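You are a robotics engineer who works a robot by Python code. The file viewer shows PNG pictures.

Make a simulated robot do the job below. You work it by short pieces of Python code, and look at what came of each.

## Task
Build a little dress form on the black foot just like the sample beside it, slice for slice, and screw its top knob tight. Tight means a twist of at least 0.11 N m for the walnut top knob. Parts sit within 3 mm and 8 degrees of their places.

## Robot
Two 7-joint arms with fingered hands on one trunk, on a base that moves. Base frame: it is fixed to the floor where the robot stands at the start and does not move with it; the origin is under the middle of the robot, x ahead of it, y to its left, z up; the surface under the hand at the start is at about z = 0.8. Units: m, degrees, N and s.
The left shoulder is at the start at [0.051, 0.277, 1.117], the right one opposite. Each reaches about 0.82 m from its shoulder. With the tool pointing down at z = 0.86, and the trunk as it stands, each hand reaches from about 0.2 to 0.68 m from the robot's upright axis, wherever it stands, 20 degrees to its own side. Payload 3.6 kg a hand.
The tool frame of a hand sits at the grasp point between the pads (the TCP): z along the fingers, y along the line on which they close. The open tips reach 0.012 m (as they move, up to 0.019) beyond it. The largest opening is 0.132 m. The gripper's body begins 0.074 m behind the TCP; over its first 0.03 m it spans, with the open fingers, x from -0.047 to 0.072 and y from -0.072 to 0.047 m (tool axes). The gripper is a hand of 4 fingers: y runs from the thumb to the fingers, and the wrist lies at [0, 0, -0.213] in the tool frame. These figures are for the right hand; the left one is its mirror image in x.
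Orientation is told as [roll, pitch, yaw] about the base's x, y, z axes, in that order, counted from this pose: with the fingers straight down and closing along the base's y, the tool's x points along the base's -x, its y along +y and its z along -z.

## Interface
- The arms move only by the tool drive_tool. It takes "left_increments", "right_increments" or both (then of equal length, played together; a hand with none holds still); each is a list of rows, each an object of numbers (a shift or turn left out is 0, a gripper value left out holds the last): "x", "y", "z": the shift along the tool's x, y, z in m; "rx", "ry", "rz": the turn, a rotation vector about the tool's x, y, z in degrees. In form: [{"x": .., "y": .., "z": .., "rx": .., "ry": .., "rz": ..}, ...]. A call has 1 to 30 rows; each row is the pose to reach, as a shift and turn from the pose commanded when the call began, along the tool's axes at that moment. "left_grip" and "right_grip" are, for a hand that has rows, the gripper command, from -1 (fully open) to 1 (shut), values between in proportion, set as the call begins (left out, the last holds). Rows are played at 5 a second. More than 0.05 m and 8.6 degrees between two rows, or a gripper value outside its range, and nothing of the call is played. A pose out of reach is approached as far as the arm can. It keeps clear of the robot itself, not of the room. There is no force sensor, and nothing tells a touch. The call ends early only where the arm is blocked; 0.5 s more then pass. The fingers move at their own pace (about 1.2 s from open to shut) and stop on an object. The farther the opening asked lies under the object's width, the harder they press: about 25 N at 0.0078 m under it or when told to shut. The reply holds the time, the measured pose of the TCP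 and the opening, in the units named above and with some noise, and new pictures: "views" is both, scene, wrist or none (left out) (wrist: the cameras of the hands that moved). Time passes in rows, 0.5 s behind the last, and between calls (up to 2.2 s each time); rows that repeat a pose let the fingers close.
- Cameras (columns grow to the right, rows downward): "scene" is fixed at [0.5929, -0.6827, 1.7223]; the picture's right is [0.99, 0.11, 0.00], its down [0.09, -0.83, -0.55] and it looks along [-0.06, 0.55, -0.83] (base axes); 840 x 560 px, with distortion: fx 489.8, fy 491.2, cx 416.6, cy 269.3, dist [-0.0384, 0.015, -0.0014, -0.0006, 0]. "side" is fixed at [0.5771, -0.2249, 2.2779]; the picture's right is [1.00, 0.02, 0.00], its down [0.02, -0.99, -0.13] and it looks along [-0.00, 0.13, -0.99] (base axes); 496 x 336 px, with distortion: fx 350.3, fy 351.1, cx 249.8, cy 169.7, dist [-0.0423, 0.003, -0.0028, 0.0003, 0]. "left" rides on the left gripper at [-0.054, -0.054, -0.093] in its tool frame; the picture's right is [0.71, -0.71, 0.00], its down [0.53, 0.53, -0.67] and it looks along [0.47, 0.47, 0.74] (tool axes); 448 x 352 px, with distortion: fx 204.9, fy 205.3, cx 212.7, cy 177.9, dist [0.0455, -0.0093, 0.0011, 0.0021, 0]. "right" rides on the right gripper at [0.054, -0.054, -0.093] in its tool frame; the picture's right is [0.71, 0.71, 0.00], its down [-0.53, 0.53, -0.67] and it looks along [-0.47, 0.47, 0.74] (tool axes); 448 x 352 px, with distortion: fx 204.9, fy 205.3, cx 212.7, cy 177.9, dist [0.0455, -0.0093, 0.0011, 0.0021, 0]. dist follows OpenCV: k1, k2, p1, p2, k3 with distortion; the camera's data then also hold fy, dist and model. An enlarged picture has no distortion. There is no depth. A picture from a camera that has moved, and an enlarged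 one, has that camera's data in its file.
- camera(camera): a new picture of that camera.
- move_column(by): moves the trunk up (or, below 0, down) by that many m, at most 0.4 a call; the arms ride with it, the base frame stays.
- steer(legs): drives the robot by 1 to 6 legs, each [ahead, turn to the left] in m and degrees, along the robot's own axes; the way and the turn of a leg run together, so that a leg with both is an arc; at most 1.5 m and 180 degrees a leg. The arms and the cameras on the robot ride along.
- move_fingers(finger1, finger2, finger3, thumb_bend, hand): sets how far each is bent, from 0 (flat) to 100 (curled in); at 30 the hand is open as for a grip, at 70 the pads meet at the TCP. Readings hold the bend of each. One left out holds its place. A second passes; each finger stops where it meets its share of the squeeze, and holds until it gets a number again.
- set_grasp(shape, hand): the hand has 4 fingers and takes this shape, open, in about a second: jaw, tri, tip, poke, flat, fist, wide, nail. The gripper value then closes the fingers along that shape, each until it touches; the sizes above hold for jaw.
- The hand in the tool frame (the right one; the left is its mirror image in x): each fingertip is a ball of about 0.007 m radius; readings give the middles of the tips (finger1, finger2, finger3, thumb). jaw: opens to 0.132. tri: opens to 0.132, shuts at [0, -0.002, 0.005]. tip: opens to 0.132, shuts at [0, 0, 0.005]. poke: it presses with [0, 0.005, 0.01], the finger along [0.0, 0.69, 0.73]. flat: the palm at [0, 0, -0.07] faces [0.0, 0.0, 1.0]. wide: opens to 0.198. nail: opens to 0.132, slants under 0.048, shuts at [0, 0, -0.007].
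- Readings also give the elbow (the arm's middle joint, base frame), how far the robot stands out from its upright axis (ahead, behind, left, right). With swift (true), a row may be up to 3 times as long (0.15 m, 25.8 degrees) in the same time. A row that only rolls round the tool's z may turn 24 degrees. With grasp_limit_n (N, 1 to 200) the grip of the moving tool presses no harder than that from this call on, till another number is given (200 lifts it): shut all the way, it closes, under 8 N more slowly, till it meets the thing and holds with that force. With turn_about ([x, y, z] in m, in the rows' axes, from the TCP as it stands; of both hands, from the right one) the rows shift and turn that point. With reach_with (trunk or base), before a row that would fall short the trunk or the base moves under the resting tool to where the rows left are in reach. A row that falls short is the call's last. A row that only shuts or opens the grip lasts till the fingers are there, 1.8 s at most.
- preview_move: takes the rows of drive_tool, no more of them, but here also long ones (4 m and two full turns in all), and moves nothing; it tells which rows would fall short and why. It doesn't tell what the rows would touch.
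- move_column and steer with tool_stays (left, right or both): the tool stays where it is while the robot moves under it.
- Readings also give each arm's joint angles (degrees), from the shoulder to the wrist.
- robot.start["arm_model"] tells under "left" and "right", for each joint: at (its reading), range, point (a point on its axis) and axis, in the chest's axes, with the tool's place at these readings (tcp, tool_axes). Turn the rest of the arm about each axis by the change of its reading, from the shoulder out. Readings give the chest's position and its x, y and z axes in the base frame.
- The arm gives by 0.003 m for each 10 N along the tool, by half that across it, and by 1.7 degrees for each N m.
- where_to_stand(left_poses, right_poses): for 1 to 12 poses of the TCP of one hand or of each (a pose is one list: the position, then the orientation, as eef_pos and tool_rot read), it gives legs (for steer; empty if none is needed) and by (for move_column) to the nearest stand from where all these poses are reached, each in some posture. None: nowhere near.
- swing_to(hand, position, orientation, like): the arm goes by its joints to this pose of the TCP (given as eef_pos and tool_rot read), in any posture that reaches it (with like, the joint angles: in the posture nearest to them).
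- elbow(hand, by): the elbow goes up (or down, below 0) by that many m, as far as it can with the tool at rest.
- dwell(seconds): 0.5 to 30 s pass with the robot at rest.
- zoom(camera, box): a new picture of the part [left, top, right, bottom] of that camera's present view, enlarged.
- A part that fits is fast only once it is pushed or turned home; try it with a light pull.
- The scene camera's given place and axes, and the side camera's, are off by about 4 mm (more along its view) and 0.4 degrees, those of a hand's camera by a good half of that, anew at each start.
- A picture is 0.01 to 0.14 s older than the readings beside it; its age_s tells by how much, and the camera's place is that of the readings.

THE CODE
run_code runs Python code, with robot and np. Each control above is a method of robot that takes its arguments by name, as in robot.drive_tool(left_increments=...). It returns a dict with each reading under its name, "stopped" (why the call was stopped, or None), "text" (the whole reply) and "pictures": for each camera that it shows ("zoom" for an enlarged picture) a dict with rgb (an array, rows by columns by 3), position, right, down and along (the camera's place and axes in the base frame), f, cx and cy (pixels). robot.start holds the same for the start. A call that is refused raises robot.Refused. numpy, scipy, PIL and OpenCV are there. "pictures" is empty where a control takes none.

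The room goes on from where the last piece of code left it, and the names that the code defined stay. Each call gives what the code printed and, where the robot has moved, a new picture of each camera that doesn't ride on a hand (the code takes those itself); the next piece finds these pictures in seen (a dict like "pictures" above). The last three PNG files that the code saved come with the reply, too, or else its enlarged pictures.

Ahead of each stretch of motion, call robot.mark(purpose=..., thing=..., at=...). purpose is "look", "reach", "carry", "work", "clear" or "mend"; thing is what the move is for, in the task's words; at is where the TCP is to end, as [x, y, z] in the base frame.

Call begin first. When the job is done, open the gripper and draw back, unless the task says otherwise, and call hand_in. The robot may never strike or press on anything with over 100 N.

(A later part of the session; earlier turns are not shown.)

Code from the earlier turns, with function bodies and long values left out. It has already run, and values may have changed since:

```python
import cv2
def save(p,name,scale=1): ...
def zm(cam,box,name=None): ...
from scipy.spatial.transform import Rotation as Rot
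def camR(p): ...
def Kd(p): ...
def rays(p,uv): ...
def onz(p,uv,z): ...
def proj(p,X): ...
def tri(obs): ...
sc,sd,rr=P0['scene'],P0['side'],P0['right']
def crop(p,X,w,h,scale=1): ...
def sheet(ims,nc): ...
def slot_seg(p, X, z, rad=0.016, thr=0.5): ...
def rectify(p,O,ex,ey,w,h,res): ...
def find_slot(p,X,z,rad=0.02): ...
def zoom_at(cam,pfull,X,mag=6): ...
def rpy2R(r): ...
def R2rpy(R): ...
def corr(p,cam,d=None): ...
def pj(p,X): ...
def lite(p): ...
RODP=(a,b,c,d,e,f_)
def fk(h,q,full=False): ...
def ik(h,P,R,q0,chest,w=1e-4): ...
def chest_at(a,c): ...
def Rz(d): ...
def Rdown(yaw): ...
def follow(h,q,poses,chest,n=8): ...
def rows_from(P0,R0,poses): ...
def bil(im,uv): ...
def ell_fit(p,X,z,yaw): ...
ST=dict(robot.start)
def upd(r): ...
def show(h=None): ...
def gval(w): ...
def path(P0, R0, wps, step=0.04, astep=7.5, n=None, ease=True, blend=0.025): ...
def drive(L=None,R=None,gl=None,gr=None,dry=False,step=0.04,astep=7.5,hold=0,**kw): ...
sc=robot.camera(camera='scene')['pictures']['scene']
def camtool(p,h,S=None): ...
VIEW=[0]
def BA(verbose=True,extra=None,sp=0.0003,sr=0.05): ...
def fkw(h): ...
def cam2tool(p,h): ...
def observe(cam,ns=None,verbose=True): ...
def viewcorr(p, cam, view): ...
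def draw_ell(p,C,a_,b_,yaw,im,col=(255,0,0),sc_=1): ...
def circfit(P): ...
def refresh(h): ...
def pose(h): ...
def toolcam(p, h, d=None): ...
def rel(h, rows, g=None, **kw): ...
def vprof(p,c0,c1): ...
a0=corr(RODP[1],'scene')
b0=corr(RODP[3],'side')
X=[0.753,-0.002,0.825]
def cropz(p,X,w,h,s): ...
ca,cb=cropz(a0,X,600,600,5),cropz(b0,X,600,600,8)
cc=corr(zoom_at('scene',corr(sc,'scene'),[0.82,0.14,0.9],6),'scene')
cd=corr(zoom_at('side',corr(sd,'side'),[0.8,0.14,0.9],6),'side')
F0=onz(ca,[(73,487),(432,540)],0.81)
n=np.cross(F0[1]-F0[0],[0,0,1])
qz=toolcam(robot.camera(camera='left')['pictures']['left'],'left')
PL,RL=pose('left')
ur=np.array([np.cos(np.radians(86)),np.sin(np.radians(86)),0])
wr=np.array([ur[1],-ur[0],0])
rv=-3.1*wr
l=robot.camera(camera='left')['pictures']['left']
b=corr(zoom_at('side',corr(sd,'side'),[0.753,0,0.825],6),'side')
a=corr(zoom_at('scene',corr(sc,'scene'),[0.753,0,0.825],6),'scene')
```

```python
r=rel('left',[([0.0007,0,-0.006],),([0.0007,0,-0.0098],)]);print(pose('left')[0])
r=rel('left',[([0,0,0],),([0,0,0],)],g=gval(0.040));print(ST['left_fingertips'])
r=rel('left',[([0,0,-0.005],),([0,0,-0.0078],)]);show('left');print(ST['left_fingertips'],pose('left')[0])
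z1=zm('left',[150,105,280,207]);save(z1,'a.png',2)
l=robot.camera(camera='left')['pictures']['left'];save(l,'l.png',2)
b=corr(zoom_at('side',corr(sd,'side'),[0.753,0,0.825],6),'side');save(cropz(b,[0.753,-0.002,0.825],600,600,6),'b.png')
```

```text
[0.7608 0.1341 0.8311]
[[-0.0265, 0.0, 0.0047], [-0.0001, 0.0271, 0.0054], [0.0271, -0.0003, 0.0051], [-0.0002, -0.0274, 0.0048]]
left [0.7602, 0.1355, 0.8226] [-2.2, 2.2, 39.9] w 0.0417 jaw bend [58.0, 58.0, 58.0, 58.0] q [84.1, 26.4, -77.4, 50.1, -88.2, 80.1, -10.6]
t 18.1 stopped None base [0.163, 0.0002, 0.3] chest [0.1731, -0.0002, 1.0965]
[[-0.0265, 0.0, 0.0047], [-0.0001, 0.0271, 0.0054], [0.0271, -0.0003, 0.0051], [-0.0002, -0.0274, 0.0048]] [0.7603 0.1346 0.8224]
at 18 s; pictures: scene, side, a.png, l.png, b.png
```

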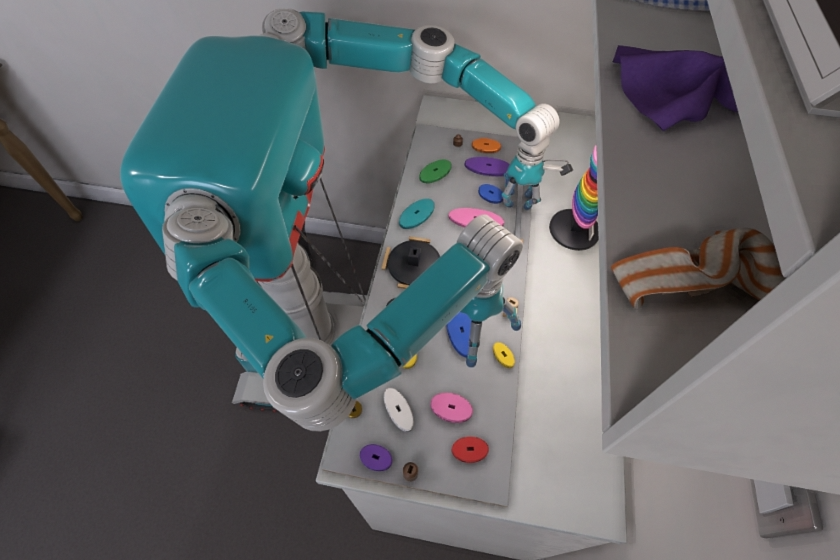

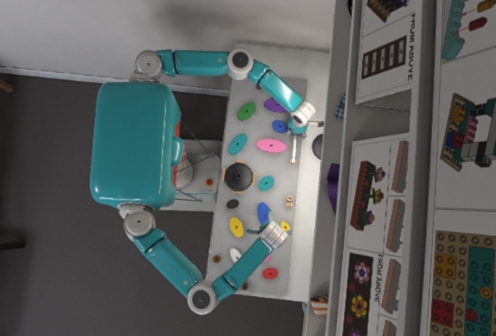

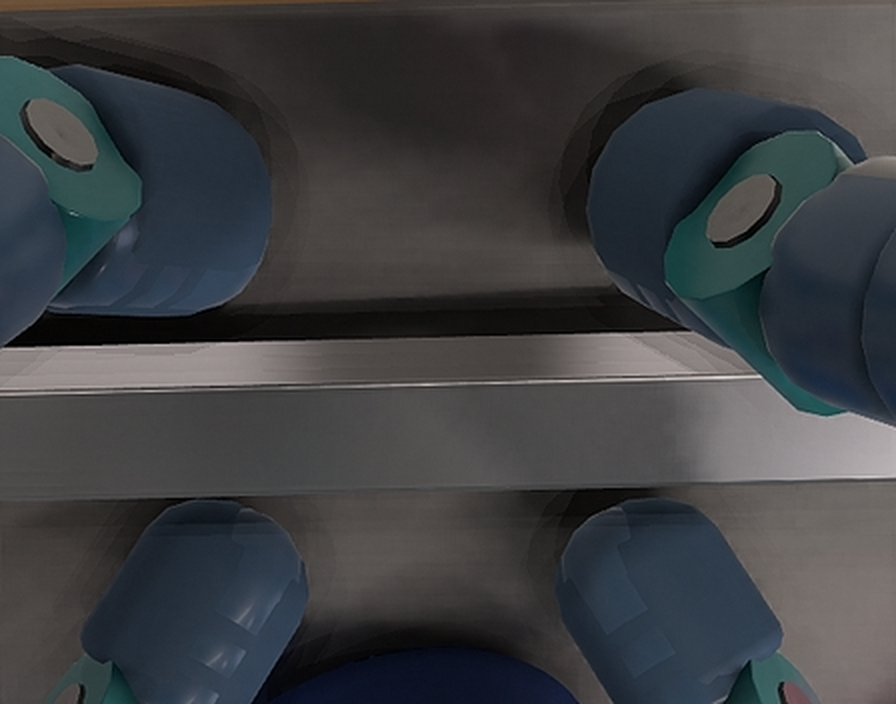

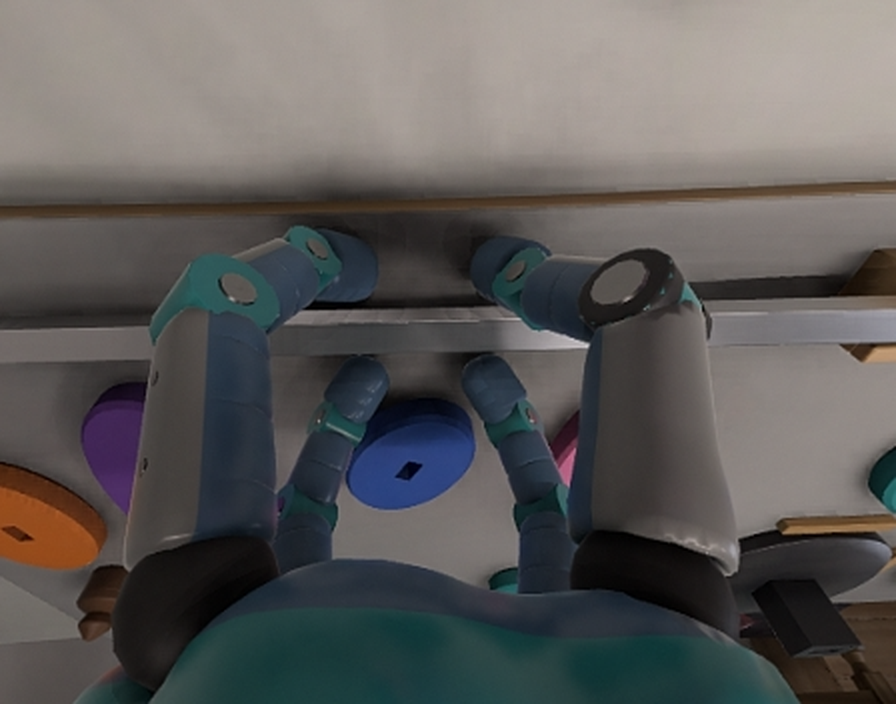

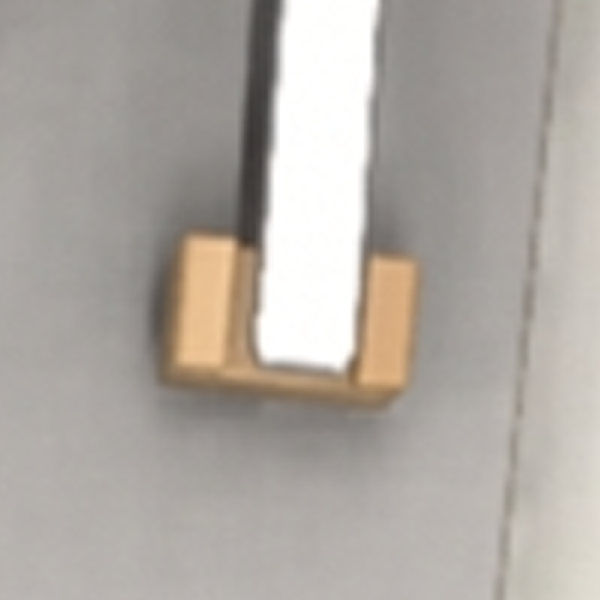

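```python
r=rel('left',[([0,0,0.0013],[0,0,1.2]),([0,0,0.0013],[0,0,1.2]),([0,0,0.0013],[0,0,1.2]),([0,0,0.0013],[0,0,1.2])],g=1,grasp_limit_n=14);show('left');print(ST['left_fingertips'],pose('left')[0])
z1=zm('left',[150,105,280,207])
robot.mark(purpose='carry',thing='rod',at=[0.523,-0.078,0.97])
r=rel('left',[([0,0,0.007],),([0,0,0.02],),([-0.003,0,0.032],)]);show('left');print(ST['left_fingertips'],pose('left')[0])
z2=zm('left',[150,105,280,207]);save(np.hstack([z1['rgb'],z2['rgb']]),'a.png',2)
l=robot.camera(camera='left')['pictures']['left'];save(l,'l.png',2)
```

```text
left [0.7614, 0.1348, 0.8243] [-2.0, 2.2, 41.2] w 0.0169 jaw bend [65.0, 63.0, 63.0, 65.0] q [84.2, 26.4, -77.3, 49.9, -88.1, 80.2, -9.5]
t 19.4 stopped None base [0.163, 0.0002, 0.3] chest [0.173, -0.0001, 1.0965]
[[-0.0156, 0.0005, 0.0062], [-0.0003, 0.0181, 0.0063], [0.0183, -0.0004, 0.0056], [0.0001, -0.0154, 0.0053]] [0.7612 0.134  0.8248]
left [0.7576, 0.1357, 0.8563] [-2.1, 2.2, 41.2] w 0.0171 jaw bend [67.0, 66.0, 65.0, 66.0] q [86.6, 28.9, -76.5, 53.6, -87.0, 82.9, -7.6]
t 20.4 stopped None base [0.163, 0.0002, 0.3] chest [0.173, -0.0, 1.0965]
[[-0.0119, 0.0001, 0.0041], [-0.0001, 0.015, 0.004], [0.0145, -0.0002, 0.0038], [-0.0001, -0.0114, 0.0047]] [0.7572 0.1353 0.8564]
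at 20 s; pictures: scene, side, a.png, l.png
```

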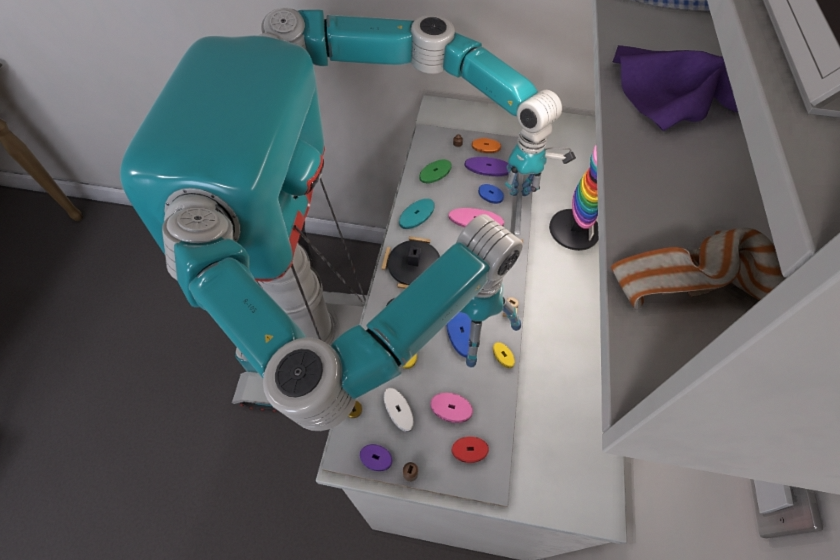

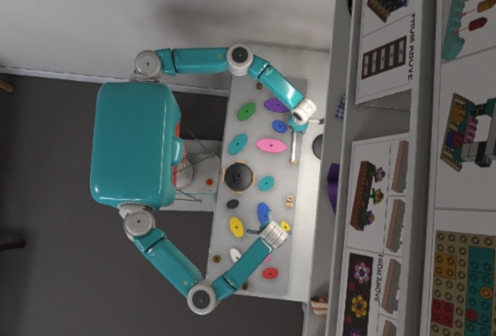

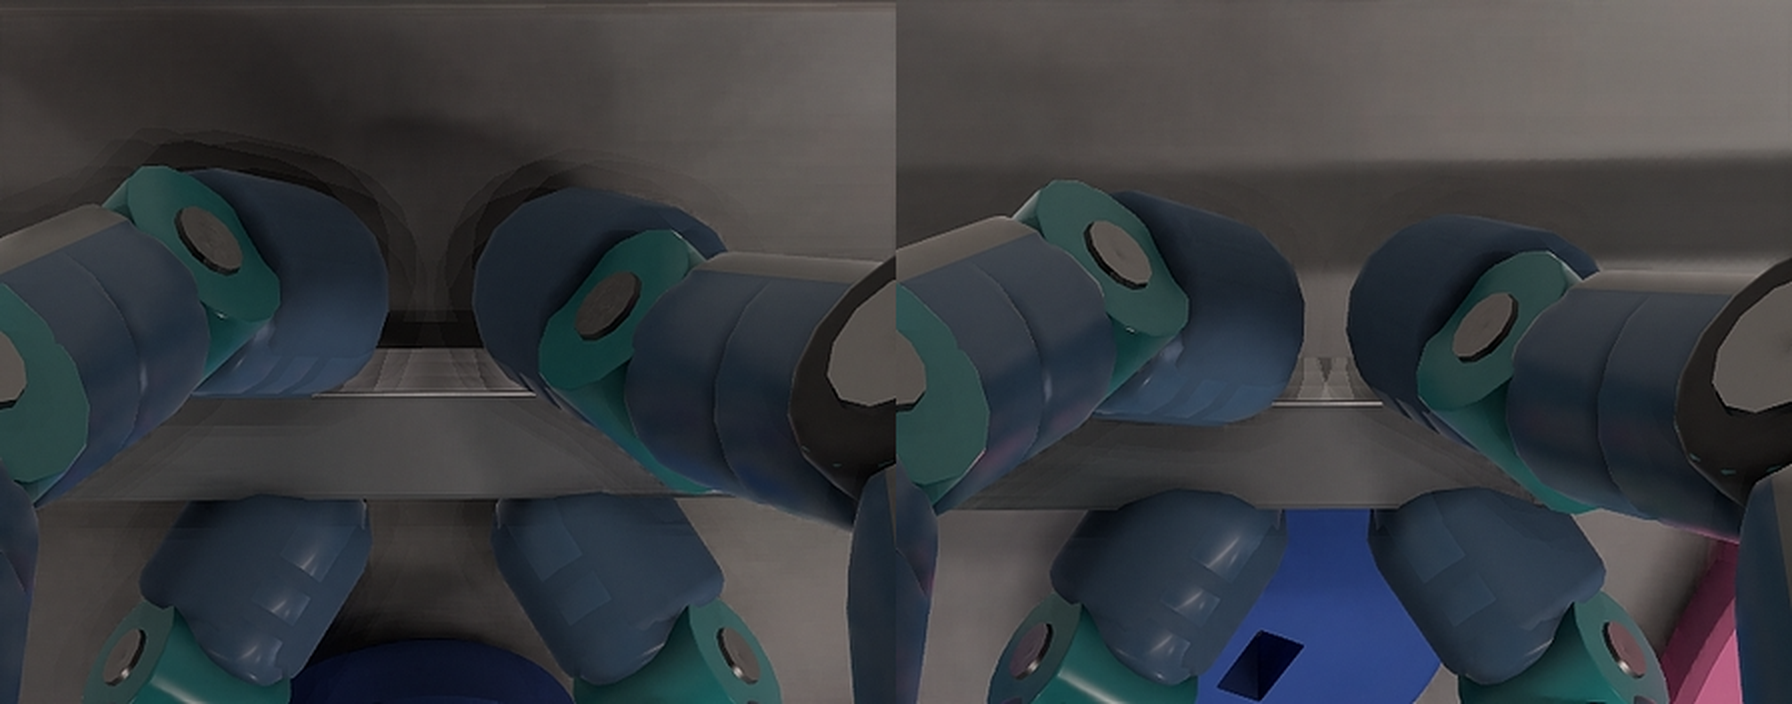

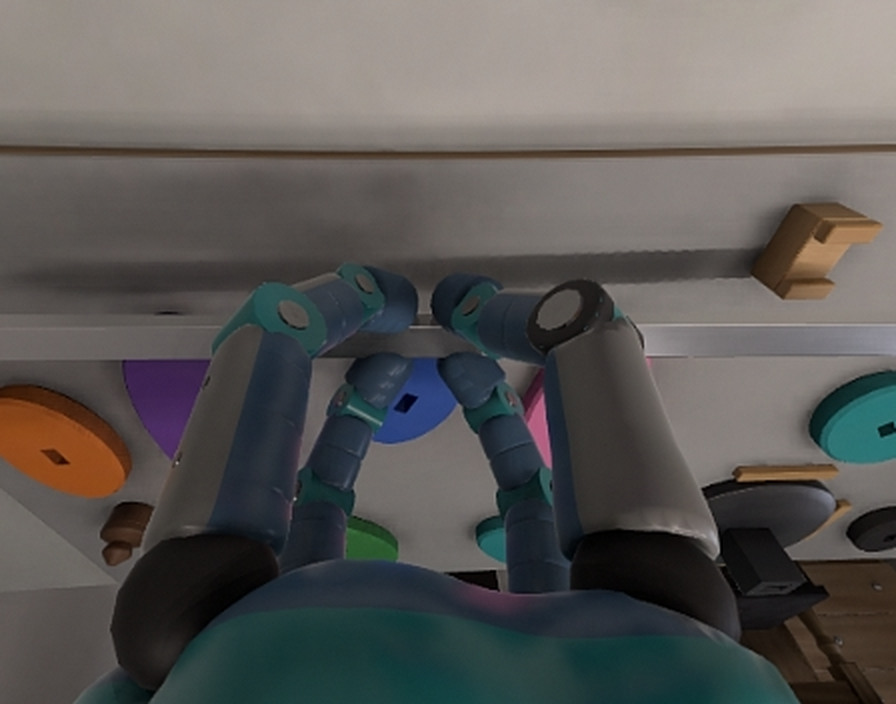

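```python
r=upd(robot.steer(legs=[[-0.145,0]]));show();print(ST['left_fingertips'])
l=observe('left');rr=observe('right');s=BA(sp=0.0005,sr=0.08)
PL,RL=pose('left')
u_t=np.array([-1,1,0])/np.sqrt(2);print(RL@u_t)
w_t=np.array([-1,-1,0])/np.sqrt(2)
SY=85.6
ey=np.array([np.cos(np.radians(SY)),np.sin(np.radians(SY)),0]);ex=np.array([ey[1],-ey[0],0]);ez=np.array([0,0,1.])
Rins=np.array([ez,-ey,ex]).T@np.array([u_t,w_t,[0,0,1]])
print(np.linalg.det(Rins),Rins@u_t)
SOCK=np.array([0.5232,-0.0778,0.86])
tgt=SOCK-0.002*ex+[0,0,0.146+0.025]
rvv=Rot.from_matrix(Rins@RL.T).as_rotvec();print(np.degrees(np.linalg.norm(rvv)))
def Rf(t): return Rot.from_rotvec(rvv*t).as_matrix()@RL
wps=[(PL+[-0.005,-0.005,0.05],Rf(0.12)),(np.array([0.585,0.06,0.99]),Rf(0.5)),(np.array([0.535,-0.05,1.037]),Rf(0.9)),(tgt,Rins)]
for P,R in path(PL,RL,wps): print(P.round(3),(P-R@u_t*0.146).round(3),(P+R@u_t*0.145).round(3))
drive(wps+[(tgt-[0,0,0.062],Rins)],dry=True)
```

```text
left [0.6126, 0.1354, 0.857] [-2.1, 2.2, 41.2] w 0.0171 jaw bend [67.0, 66.0, 65.0, 66.0] q [86.6, 28.8, -76.5, 53.4, -86.9, 82.9, -7.6]
right [0.5047, -0.29, 0.9728] [0.0, 0.1, 0.0] w 0.1319 jaw bend [30.0, 30.0, 30.0, 30.0] q [81.1, 64.9, -60.8, 96.6, 95.9, -98.3, -40.4]
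t 22.0 stopped None base [0.0165, -0.0023, 0.2] chest [0.0261, -0.0005, 1.0958]
[[-0.0119, 0.0001, 0.0041], [-0.0001, 0.015, 0.004], [0.0145, -0.0002, 0.0038], [-0.0001, -0.0114, 0.0047]]
left pinkL [-0.44  0.32] yaw -6.1 size 12.94 6.97
right blueL [-0.38  0.27] yaw -73.0 size 12.96 6.98
right yellowL [-0.51  0.27] yaw -63.4 size 12.84 6.84
right black [-0.28  0.44] yaw 19.4 size 12.95 6.92
right tealS [-0.11  0.42] yaw 39.4 size 13.07 6.97
right yellowS [-0.37  0.14] yaw -54.5 size 12.95 6.98
right beech [-0.13  0.24] yaw -29.3 size 12.99 7.09
rms 0.16 ztop 0.8215 +- 0.0019
scene [-1.27  3.14 -1.08] [ 0.341 -0.216 -0.35 ] sd [2.26 1.88 2.78]
side [ 0.3   0.81 -4.32] [0.403 0.053 0.22 ] sd [3.58 3.34 3.32]
left [-0.   -1.21  0.27] [-0.057  0.062 -0.199] sd [0.88 1.36 1.54]
right [-0.98  1.98  1.86] [-0.026  0.055 -0.121] sd [1.05 1.5  1.67]
view noise 0.22 0.026
[ 0.0658  0.9964 -0.053 ]
0.9999999999999999 [-0. -0.  1.]
122.12800377212986
[0.611 0.134 0.872] [ 0.595 -0.012  0.873] [0.627 0.278 0.871]
[0.608 0.131 0.896] [ 0.583 -0.012  0.886] [0.634 0.274 0.906]
[0.605 0.124 0.914] [ 0.571 -0.016  0.892] [0.639 0.263 0.936]
[0.602 0.113 0.927] [ 0.56  -0.022  0.893] [0.643 0.248 0.961]
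[0.598 0.102 0.94 ] [ 0.551 -0.027  0.893] [0.646 0.231 0.987]
[0.595 0.092 0.953] [ 0.543 -0.031  0.893] [0.647 0.213 1.012]
[0.592 0.081 0.965] [ 0.536 -0.033  0.894] [0.647 0.194 1.037]
[0.588 0.07  0.978] [ 0.531 -0.035  0.894] [0.645 0.174 1.061]
[0.584 0.059 0.991] [ 0.527 -0.036  0.896] [0.641 0.153 1.085]
[0.577 0.043 0.997] [ 0.522 -0.042  0.892] [0.632 0.126 1.102]
[0.57  0.027 1.004] [ 0.517 -0.046  0.889] [0.622 0.099 1.119]
[0.562 0.01  1.011] [ 0.515 -0.051  0.888] [0.61  0.071 1.134]
[ 0.555 -0.006  1.018] [ 0.513 -0.055  0.887] [0.596 0.044 1.148]
[ 0.548 -0.022  1.025] [ 0.514 -0.06   0.888] [0.582 0.016 1.161]
[ 0.54  -0.038  1.032] [ 0.515 -0.064  0.891] [ 0.566 -0.012  1.172]
[ 0.533 -0.054  1.036] [ 0.517 -0.069  0.892] [ 0.549 -0.039  1.179]
[ 0.525 -0.07   1.033] [ 0.52  -0.075  0.887] [ 0.53  -0.066  1.177]
[ 0.521 -0.078  1.031] [ 0.521 -0.078  0.885] [ 0.521 -0.078  1.176]
19 rows: ['every row is in reach']
at 22 s; pictures: scene, side, 229_zoom.png, 230_zoom.png, 231_zoom.png
```

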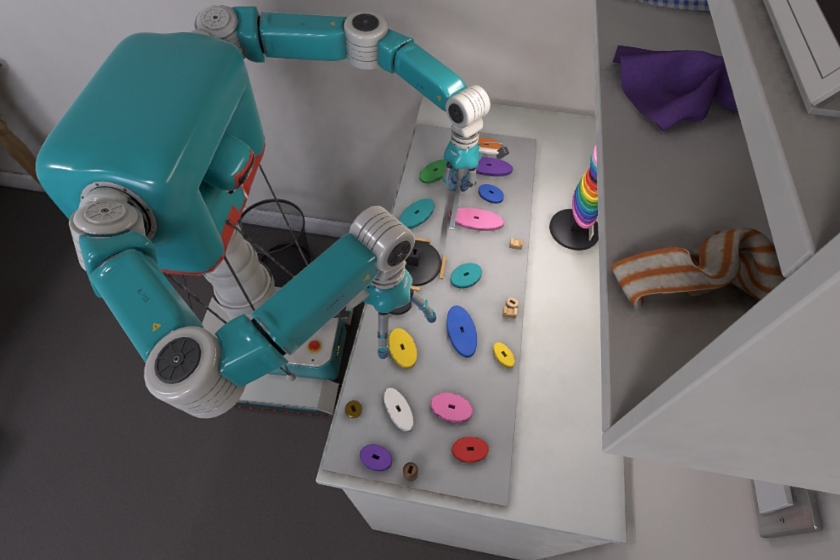

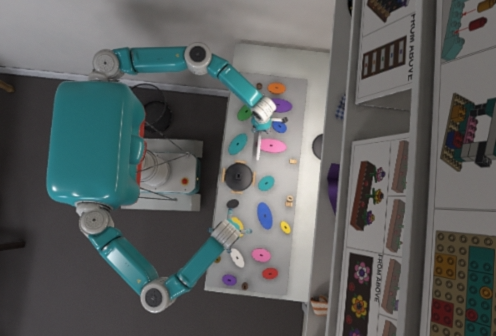

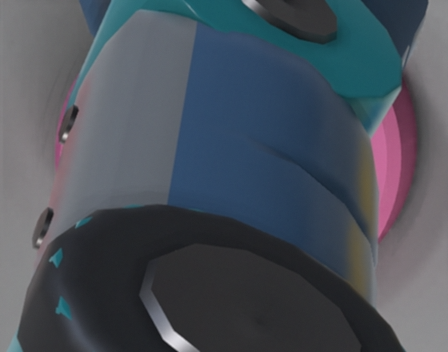

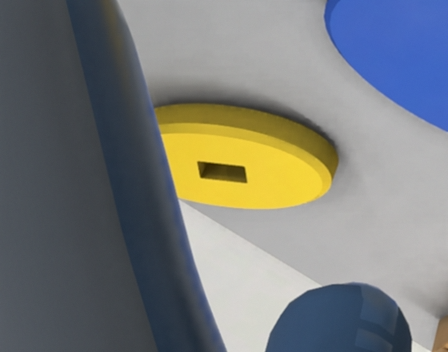

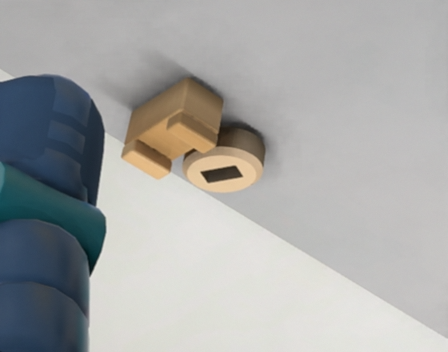

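```python
Rr=Rot.from_rotvec(np.radians(12)*np.array([np.cos(np.radians(7)),np.sin(np.radians(7)),0])).as_matrix()@Rdown(52)
Rw=[([0.585,-0.35,0.955],Rr)]
drive(wps,Rw,dry=True)
robot.mark(purpose='carry',thing='rod',at=list(map(float,tgt)))
r=drive(wps,Rw);show();print(ST['left_fingertips'])
l=robot.camera(camera='left')['pictures']['left'];rr=robot.camera(camera='right')['pictures']['right']
save(np.hstack([l['rgb'],rr['rgb']]),'l.png',2)
```

```text
18 rows: ['every row is in reach']
left [0.5217, -0.077, 1.0301] [90.2, -45.2, -94.7] w 0.017 jaw bend [67.0, 66.0, 66.0, 66.0] q [116.4, 8.8, -106.0, 102.3, -157.3, 99.5, -4.9]
right [0.5865, -0.3495, 0.9559] [8.8, -8.3, 51.6] w 0.1319 jaw bend [30.0, 30.0, 30.0, 30.0] q [77.9, 58.6, -56.2, 64.0, 97.4, -97.1, -119.5]
t 26.6 stopped None base [0.0166, -0.0023, 0.2] chest [0.0266, 0.0013, 1.095]
[[-0.0119, 0.0001, 0.0041], [-0.0001, 0.015, 0.004], [0.0145, -0.0002, 0.0038], [-0.0001, -0.0114, 0.0047]]
at 27 s; pictures: scene, side, l.png
```

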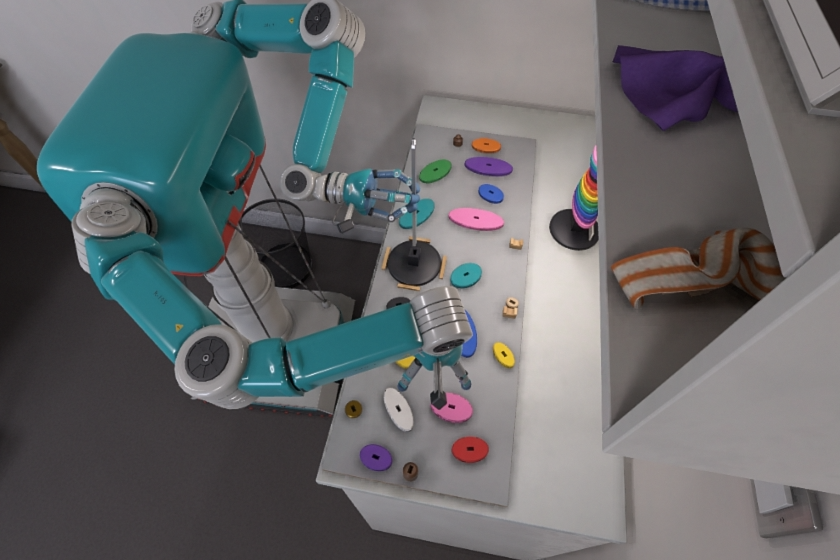

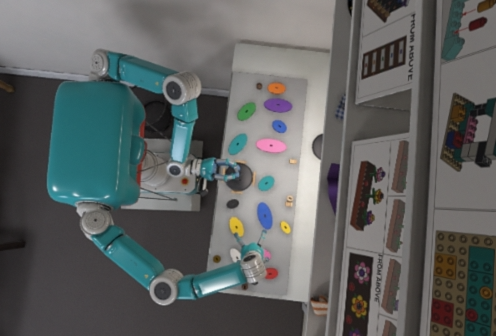

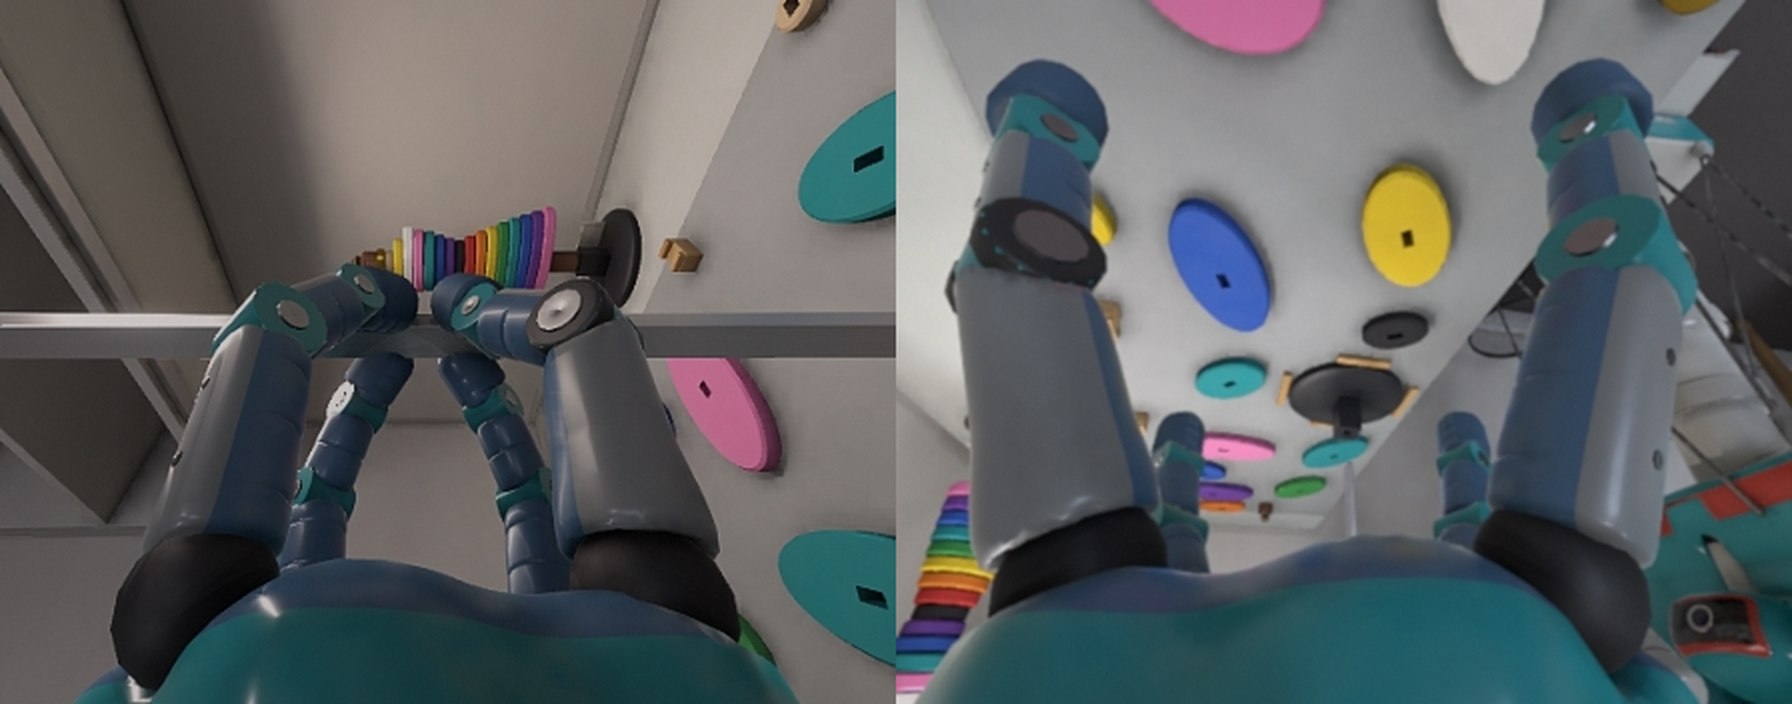

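```python
zs=zm('left',[168,85,268,164]);zs2=zm('left',[235,85,335,164]);zs3=zm('left',[168,104,243,163])
SAMPLE=(zs,zs2,zs3)
save(np.hstack([cv2.resize(np.rot90(z['rgb'],-1).copy(),None,fx=1.6,fy=1.6,interpolation=cv2.INTER_CUBIC) for z in (zs,zs2,zs3)]),'a.png')
l=observe('left');vl=VIEW[0];rr=observe('right');vr=VIEW[0];s=BA(sp=0.0005,sr=0.08)
dr=viewcorr(rr,'right',vr)
X=SOCK+[0,0,0.012]
pa=corr(zoom_at('scene',corr(sc,'scene'),X,6),'scene');pb=corr(zoom_at('right',corr(rr,'right'),X,6),'right',dr)
ca,cb=cropz(pa,X,700,800,4),cropz(pb,X,700,800,4)
save(np.hstack([ca['rgb'],cb['rgb']]),'b.png')
save(pa,'c.png',1.5)
```

```text
left pinkL [-2.62  0.47] yaw -5.9 size 12.92 6.99
left tealS [-2.44  0.78] yaw 39.5 size 12.89 6.90
right blueL [1.03 2.19] yaw -72.9 size 12.99 6.96
right tealL [1.37 3.36] yaw 52.7 size 13.11 7.10
right yellowL [0.51 2.23] yaw -63.4 size 12.92 6.93
right black [0.59 2.73] yaw 19.2 size 12.98 7.12
right tealS [1.34 2.76] yaw 39.2 size 13.06 7.07
rms 0.18 ztop 0.8211 +- 0.0006
scene [-2.2   2.75 -0.47] [ 0.337 -0.225 -0.364] sd [2.08 1.6  2.08]
side [ 0.09  0.6  -4.11] [0.384 0.075 0.201] sd [3.58 3.33 2.58]
left [-0.78 -1.    0.83] [-0.109  0.056 -0.203] sd [0.72 0.67 0.58]
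right [0.21 1.38 1.94] [-0.011  0.046 -0.116] sd [0.64 0.61 0.87]
view noise 0.29 0.035
at 27 s; pictures: a.png, b.png, c.png
```

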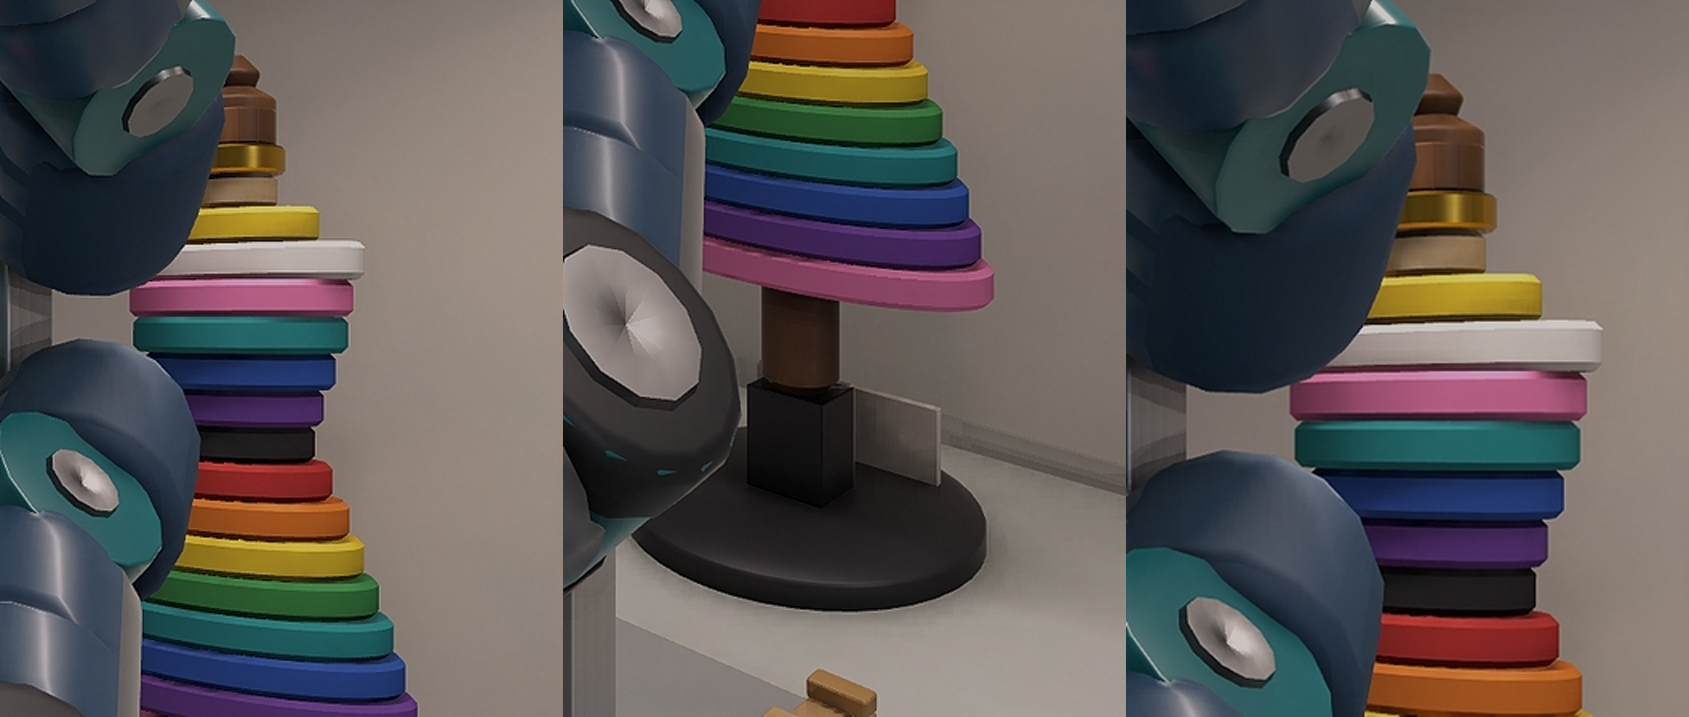

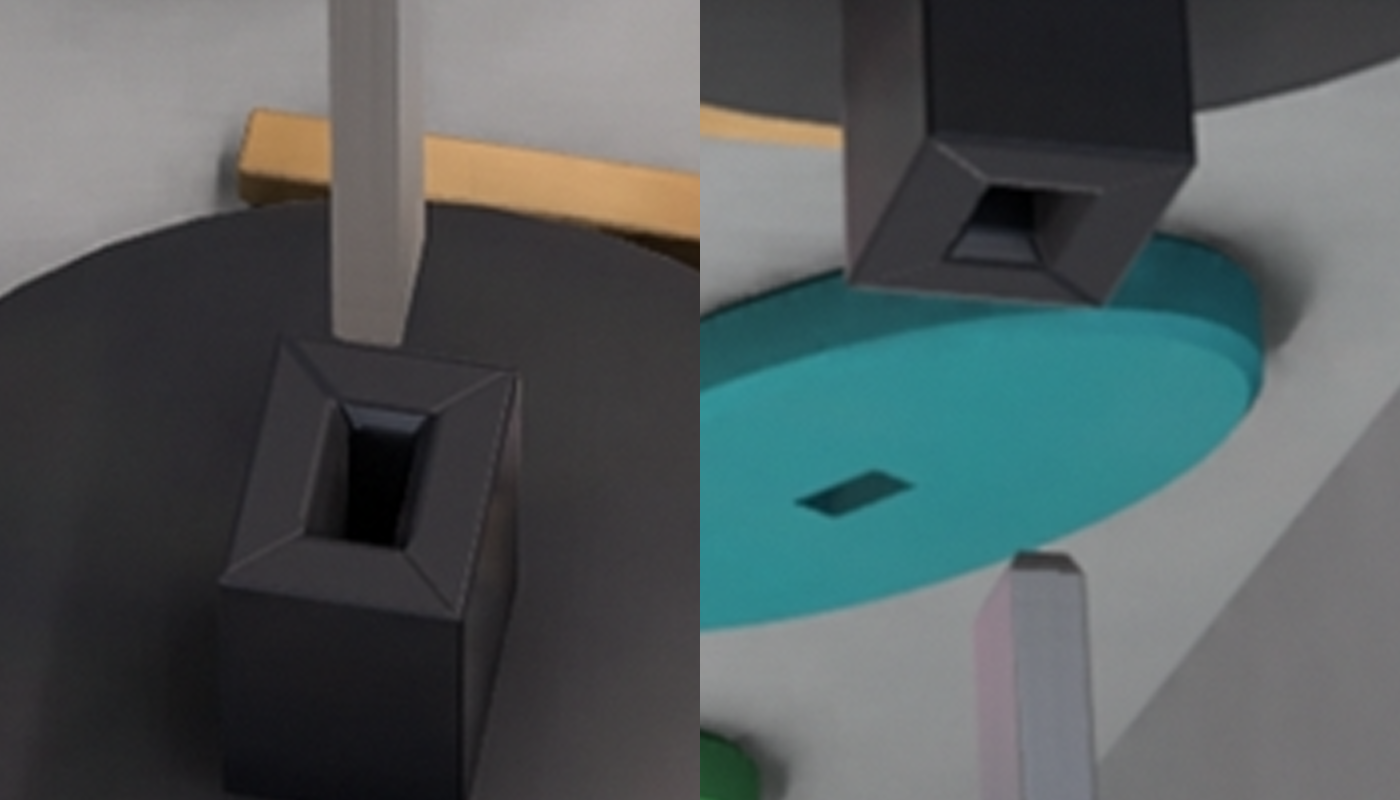

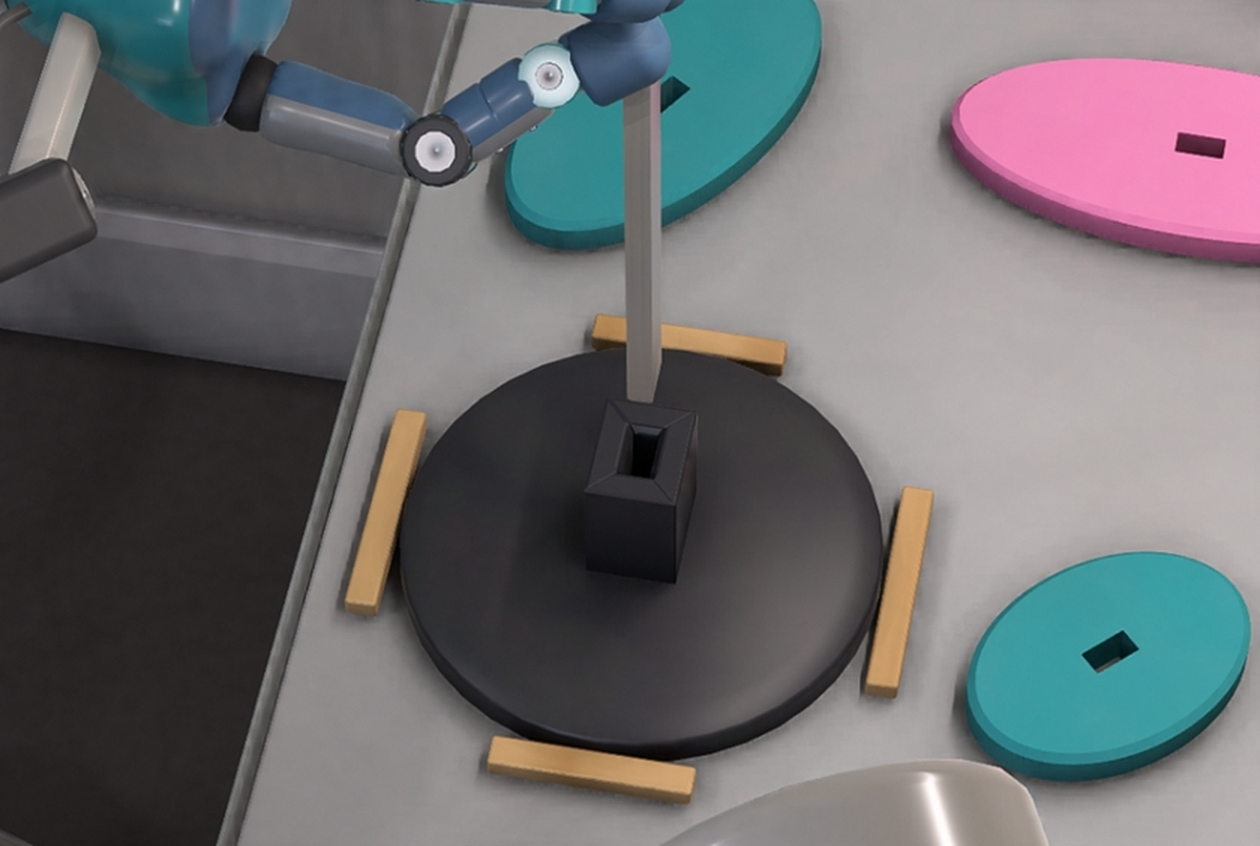

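```python
cs=[tri([(ca,a),(cb,(b[0]-700,b[1]))]) for a,b in [((282,338),(1106,306)),((519,371),(846,284)),((460,619),(936,134)),((220,584),(1196,160))]]
for c in cs: print(c)
SOCK=np.mean([c[0] for c in cs],0);print('socket',SOCK)
c4=np.array([c[0] for c in cs]);d=(c4[0]-c4[3]+c4[1]-c4[2]);print(np.degrees(np.arctan2(d[1],d[0])));d=(c4[1]-c4[0]+c4[2]-c4[3]);print(np.degrees(np.arctan2(d[1],d[0]))+90)
e=[tri([(ca,a),(cb,(b[0]-700,b[1]))]) for a,b in [((337,338),(1070,554)),((398,345),(1019,553))]]
print(e);near=np.mean([x[0] for x in e],0);print('near bottom edge',near,'rel',(near-SOCK)@ex,(near-SOCK)@ey,(near-SOCK)[2])
pt=corr(zoom_at('scene',corr(sc,'scene'),[0.522,-0.078,1.16],6),'scene');ps=corr(zoom_at('side',corr(sd,'side'),[0.522,-0.078,1.16],6),'side')
X=[0.523,-0.078,1.168]
ta,tb=cropz(pt,X,600,700,4),cropz(ps,X,600,700,6)
save(np.hstack([ta['rgb'],tb['rgb']]),'a.png')
print(pose('left'))
```

```text
(array([ 0.5147, -0.0598,  0.8555]), array([0.0003, 0.0003]))
(array([ 0.5368, -0.061 ,  0.8551]), array([0., 0.]))
(array([ 0.5339, -0.0885,  0.8546]), array([0.0003, 0.0003]))
(array([ 0.5123, -0.087 ,  0.8549]), array([0.0001, 0.0001]))
socket [ 0.5244 -0.0741  0.855 ]
84.39878435437788
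86.46624687959284
[(array([ 0.5227, -0.0813,  0.8861]), array([0.0002, 0.0002])), (array([ 0.5275, -0.0821,  0.8866]), array([0.0004, 0.0004]))]
near bottom edge [ 0.5251 -0.0817  0.8864] rel 0.0012901698554554691 -0.00753528728734997 0.03133751128004891
(array([ 0.5212, -0.0771,  1.0299]), array([[ 0.0571,  0.0551,  0.9968],
       [ 0.7025,  0.7072, -0.0793],
       [-0.7094,  0.7048,  0.0016]]))
at 27 s; pictures: a.png
```

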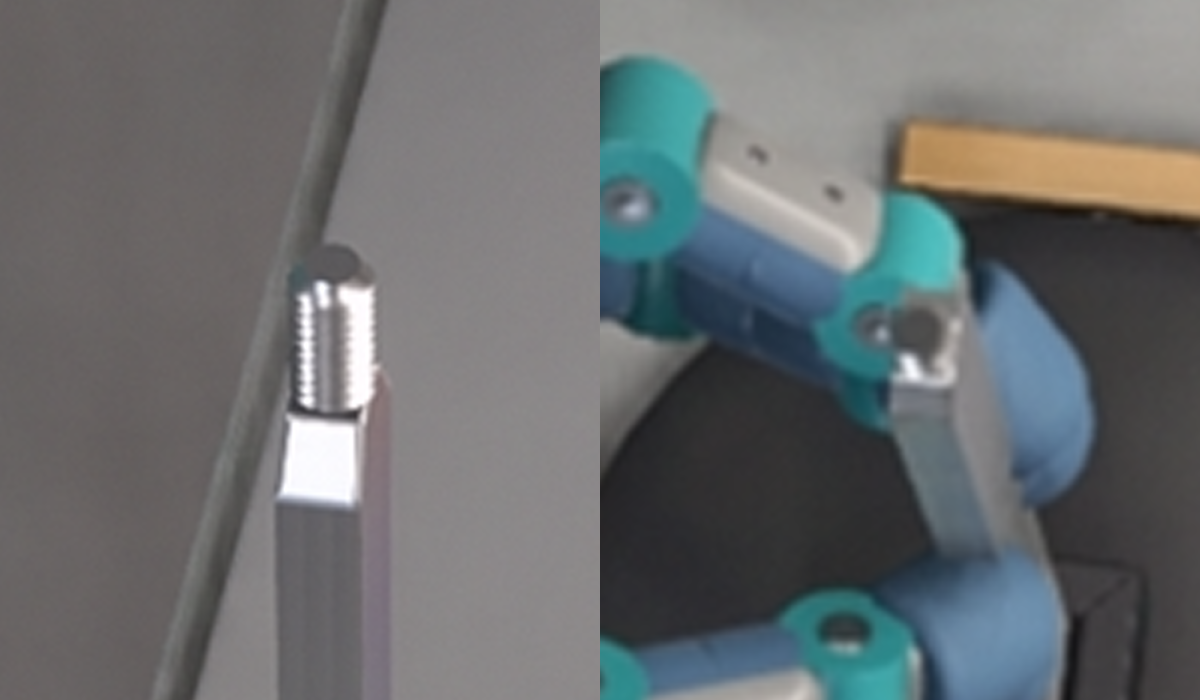

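```python
top=tri([(ta,(338,260)),(tb,(318,328))]);print(top)
bot=near+0.0052*ey
ax=top[0]-bot;Lrod=np.linalg.norm(ax);ax/=Lrod;print(Lrod,np.degrees(ax@ex),np.degrees(ax@ey))
PL,RL=pose('left')
rvc=np.cross(ax,ez)
Rn=Rot.from_rotvec(rvc).as_matrix()@RL
bt=RL.T@(bot-PL);print('bottom in tool',bt)
Pn=SOCK+[0,0,0.004]-Rn@bt;print(Pn,Pn-PL)
robot.mark(purpose='carry',thing='rod',at=list(map(float,Pn-[0,0,0.036])))
r=drive([(Pn+[0,0,0.01],Rn,0.012),(Pn,Rn,0.008)]);show('left');print(pose('left')[0])
def views2(X,s=4,w=700,h=800):
    rr=observe('right',['tealS','tealL','black','yellowL','blueL'],verbose=False);dr=viewcorr(rr,'right',VIEW[0])
    pa=corr(zoom_at('scene',corr(sc,'scene'),X,6),'scene');pb=corr(zoom_at('right',corr(rr,'right'),X,6),'right',dr)
    return cropz(pa,X,w,h,s),cropz(pb,X,w,h,s)
ca,cb=views2(SOCK+[0,0,0.005])
def mark_box(c,C,hx,hy,col=(255,0,0)):
    pts=[np.array(C)+sx*hx*ex+sy*hy*ey for sx,sy in((1,1),(1,-1),(-1,-1),(-1,1))]
    cv2.polylines(c['rgb'],[np.round(pj(c,pts)*16).astype(np.int32)],True,col,1,cv2.LINE_AA,4)
for c in (ca,cb): mark_box(c,SOCK+[0,0,0.007],0.003,0.006);mark_box(c,SOCK+[0,0,0.025],0.003,0.006,(0,255,0))
save(np.hstack([ca['rgb'],cb['rgb']]),'b.png')
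```

```text
(array([ 0.5252, -0.0769,  1.1752]), array([0.0003, 0.0003]))
0.28881589721361056 -0.051309094631857996 -0.08513686492092488
bottom in tool [ 0.1025 -0.1005  0.004 ]
[ 0.5202 -0.0744  1.0025] [-0.001   0.0026 -0.0273]
left [0.5221, -0.0741, 1.0017] [90.0, -45.2, -94.6] w 0.017 jaw bend [67.0, 66.0, 66.0, 66.0] q [113.7, 6.7, -108.5, 101.0, -159.1, 100.3, -2.8]
t 28.1 stopped None base [0.0166, -0.0023, 0.2] chest [0.0266, 0.0012, 1.0951]
[ 0.5219 -0.0744  1.002 ]
at 28 s; pictures: scene, side, b.png
```

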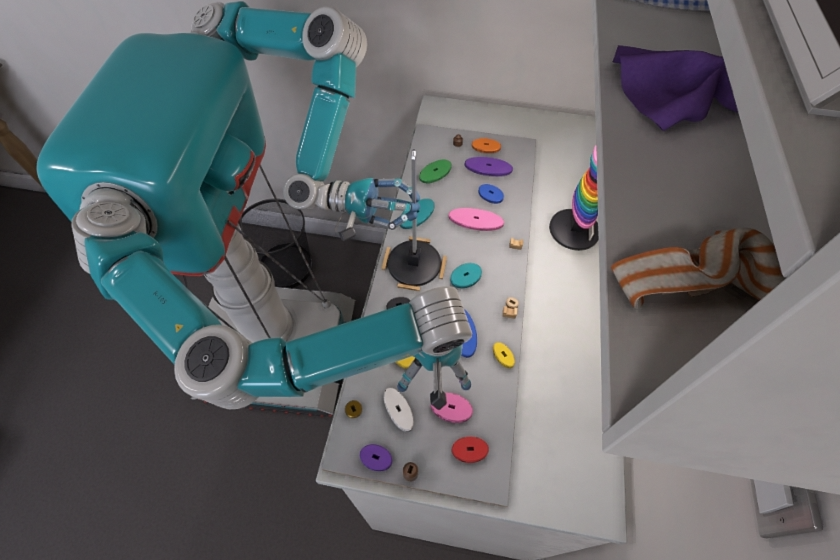

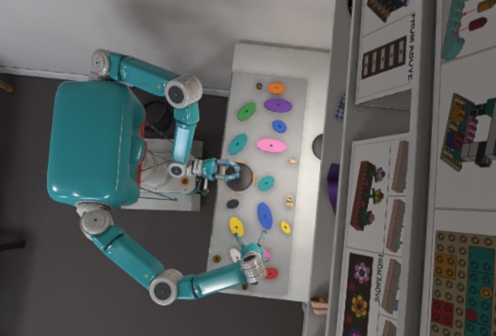

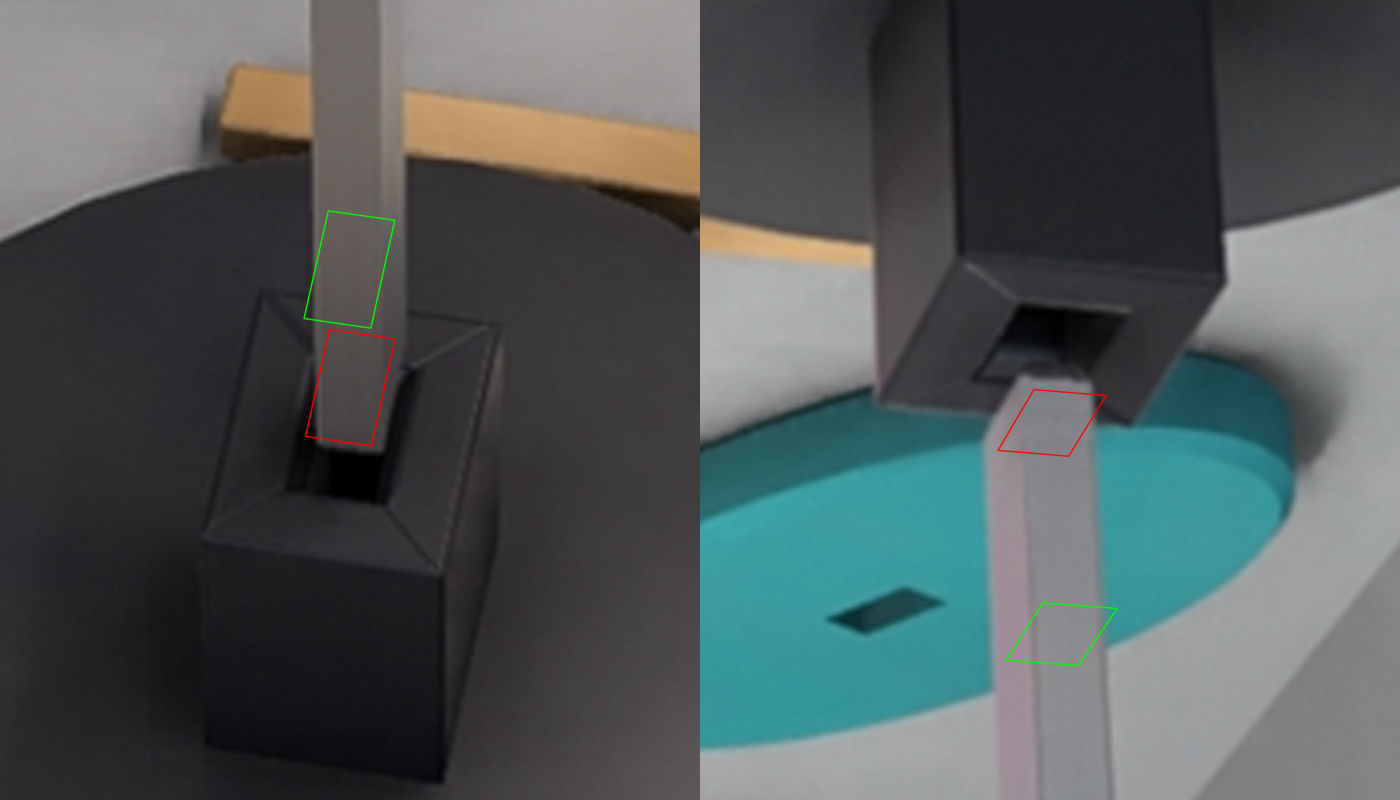

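```python
c=-0.0009*ex
r=rel('left',[(c+[0,0,-0.002],),(c+[0,0,-0.006],),(c+[0,0,-0.012],),(c+[0,0,-0.020],),(c+[0,0,-0.029],)]);show('left');print(pose('left')[0],ST['left_fingertips'])
def studtop(X):
    pt=corr(zoom_at('scene',corr(sc,'scene'),X,6),'scene');ps=corr(zoom_at('side',corr(sd,'side'),X,6),'side')
    return cropz(pt,X,600,700,4),cropz(ps,X,600,700,6)
Xt=top[0]+(pose('left')[0]-PL);ta,tb=studtop(Xt);print(Xt)
ca,cb=views2(SOCK+[0,0,0.005])
save(np.hstack([ta['rgb'],tb['rgb']]),'a.png');save(np.hstack([ca['rgb'],cb['rgb']]),'b.png')
# sample heights
q=corr(SAMPLE[0],'left');q2=corr(SAMPLE[1],'left')
def axis_h(q,uv,C=(0.891,0.060)):
    v=rays(q,uv)[0];o=q['position'];t=((np.array(C)-o[:2])@v[:2])/(v[:2]@v[:2]);return o+t*v
H=SAMPLE[0]['rgb'].shape[0]
def unrot(x,y): return (y/1.6,H-1-x/1.6)
for nm,(x,y) in dict(knobtop=(240,55),brasstop=(240,145),beechtop=(240,176),ytop=(240,207),blacktop=(240,428)).items(): print(nm,axis_h(q,unrot(x,y)))
print('socket top',axis_h(q2,unrot(800-563,386)))
```

```text
left [0.5204, -0.0744, 0.9733] [90.0, -45.2, -94.6] w 0.0167 jaw bend [67.0, 66.0, 66.0, 66.0] q [109.4, 4.7, -109.8, 98.9, -162.4, 101.5, -2.5]
t 29.6 stopped None base [0.0166, -0.0023, 0.2] chest [0.0267, 0.0012, 1.0947]
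[ 0.5198 -0.0749  0.9727] [[-0.0122, 0.0, 0.0042], [-0.0001, 0.015, 0.004], [0.0145, -0.0002, 0.0038], [-0.0001, -0.0114, 0.0047]]
[ 0.5238 -0.0747  1.118 ]
knobtop [0.8894 0.0636 1.1202]
brasstop [0.8894 0.0637 1.0898]
beechtop [0.8893 0.0637 1.0793]
ytop [0.8893 0.0637 1.0688]
blacktop [0.8893 0.0637 0.9941]
socket top [0.8888 0.0649 0.8481]
at 30 s; pictures: scene, side, a.png, b.png
```

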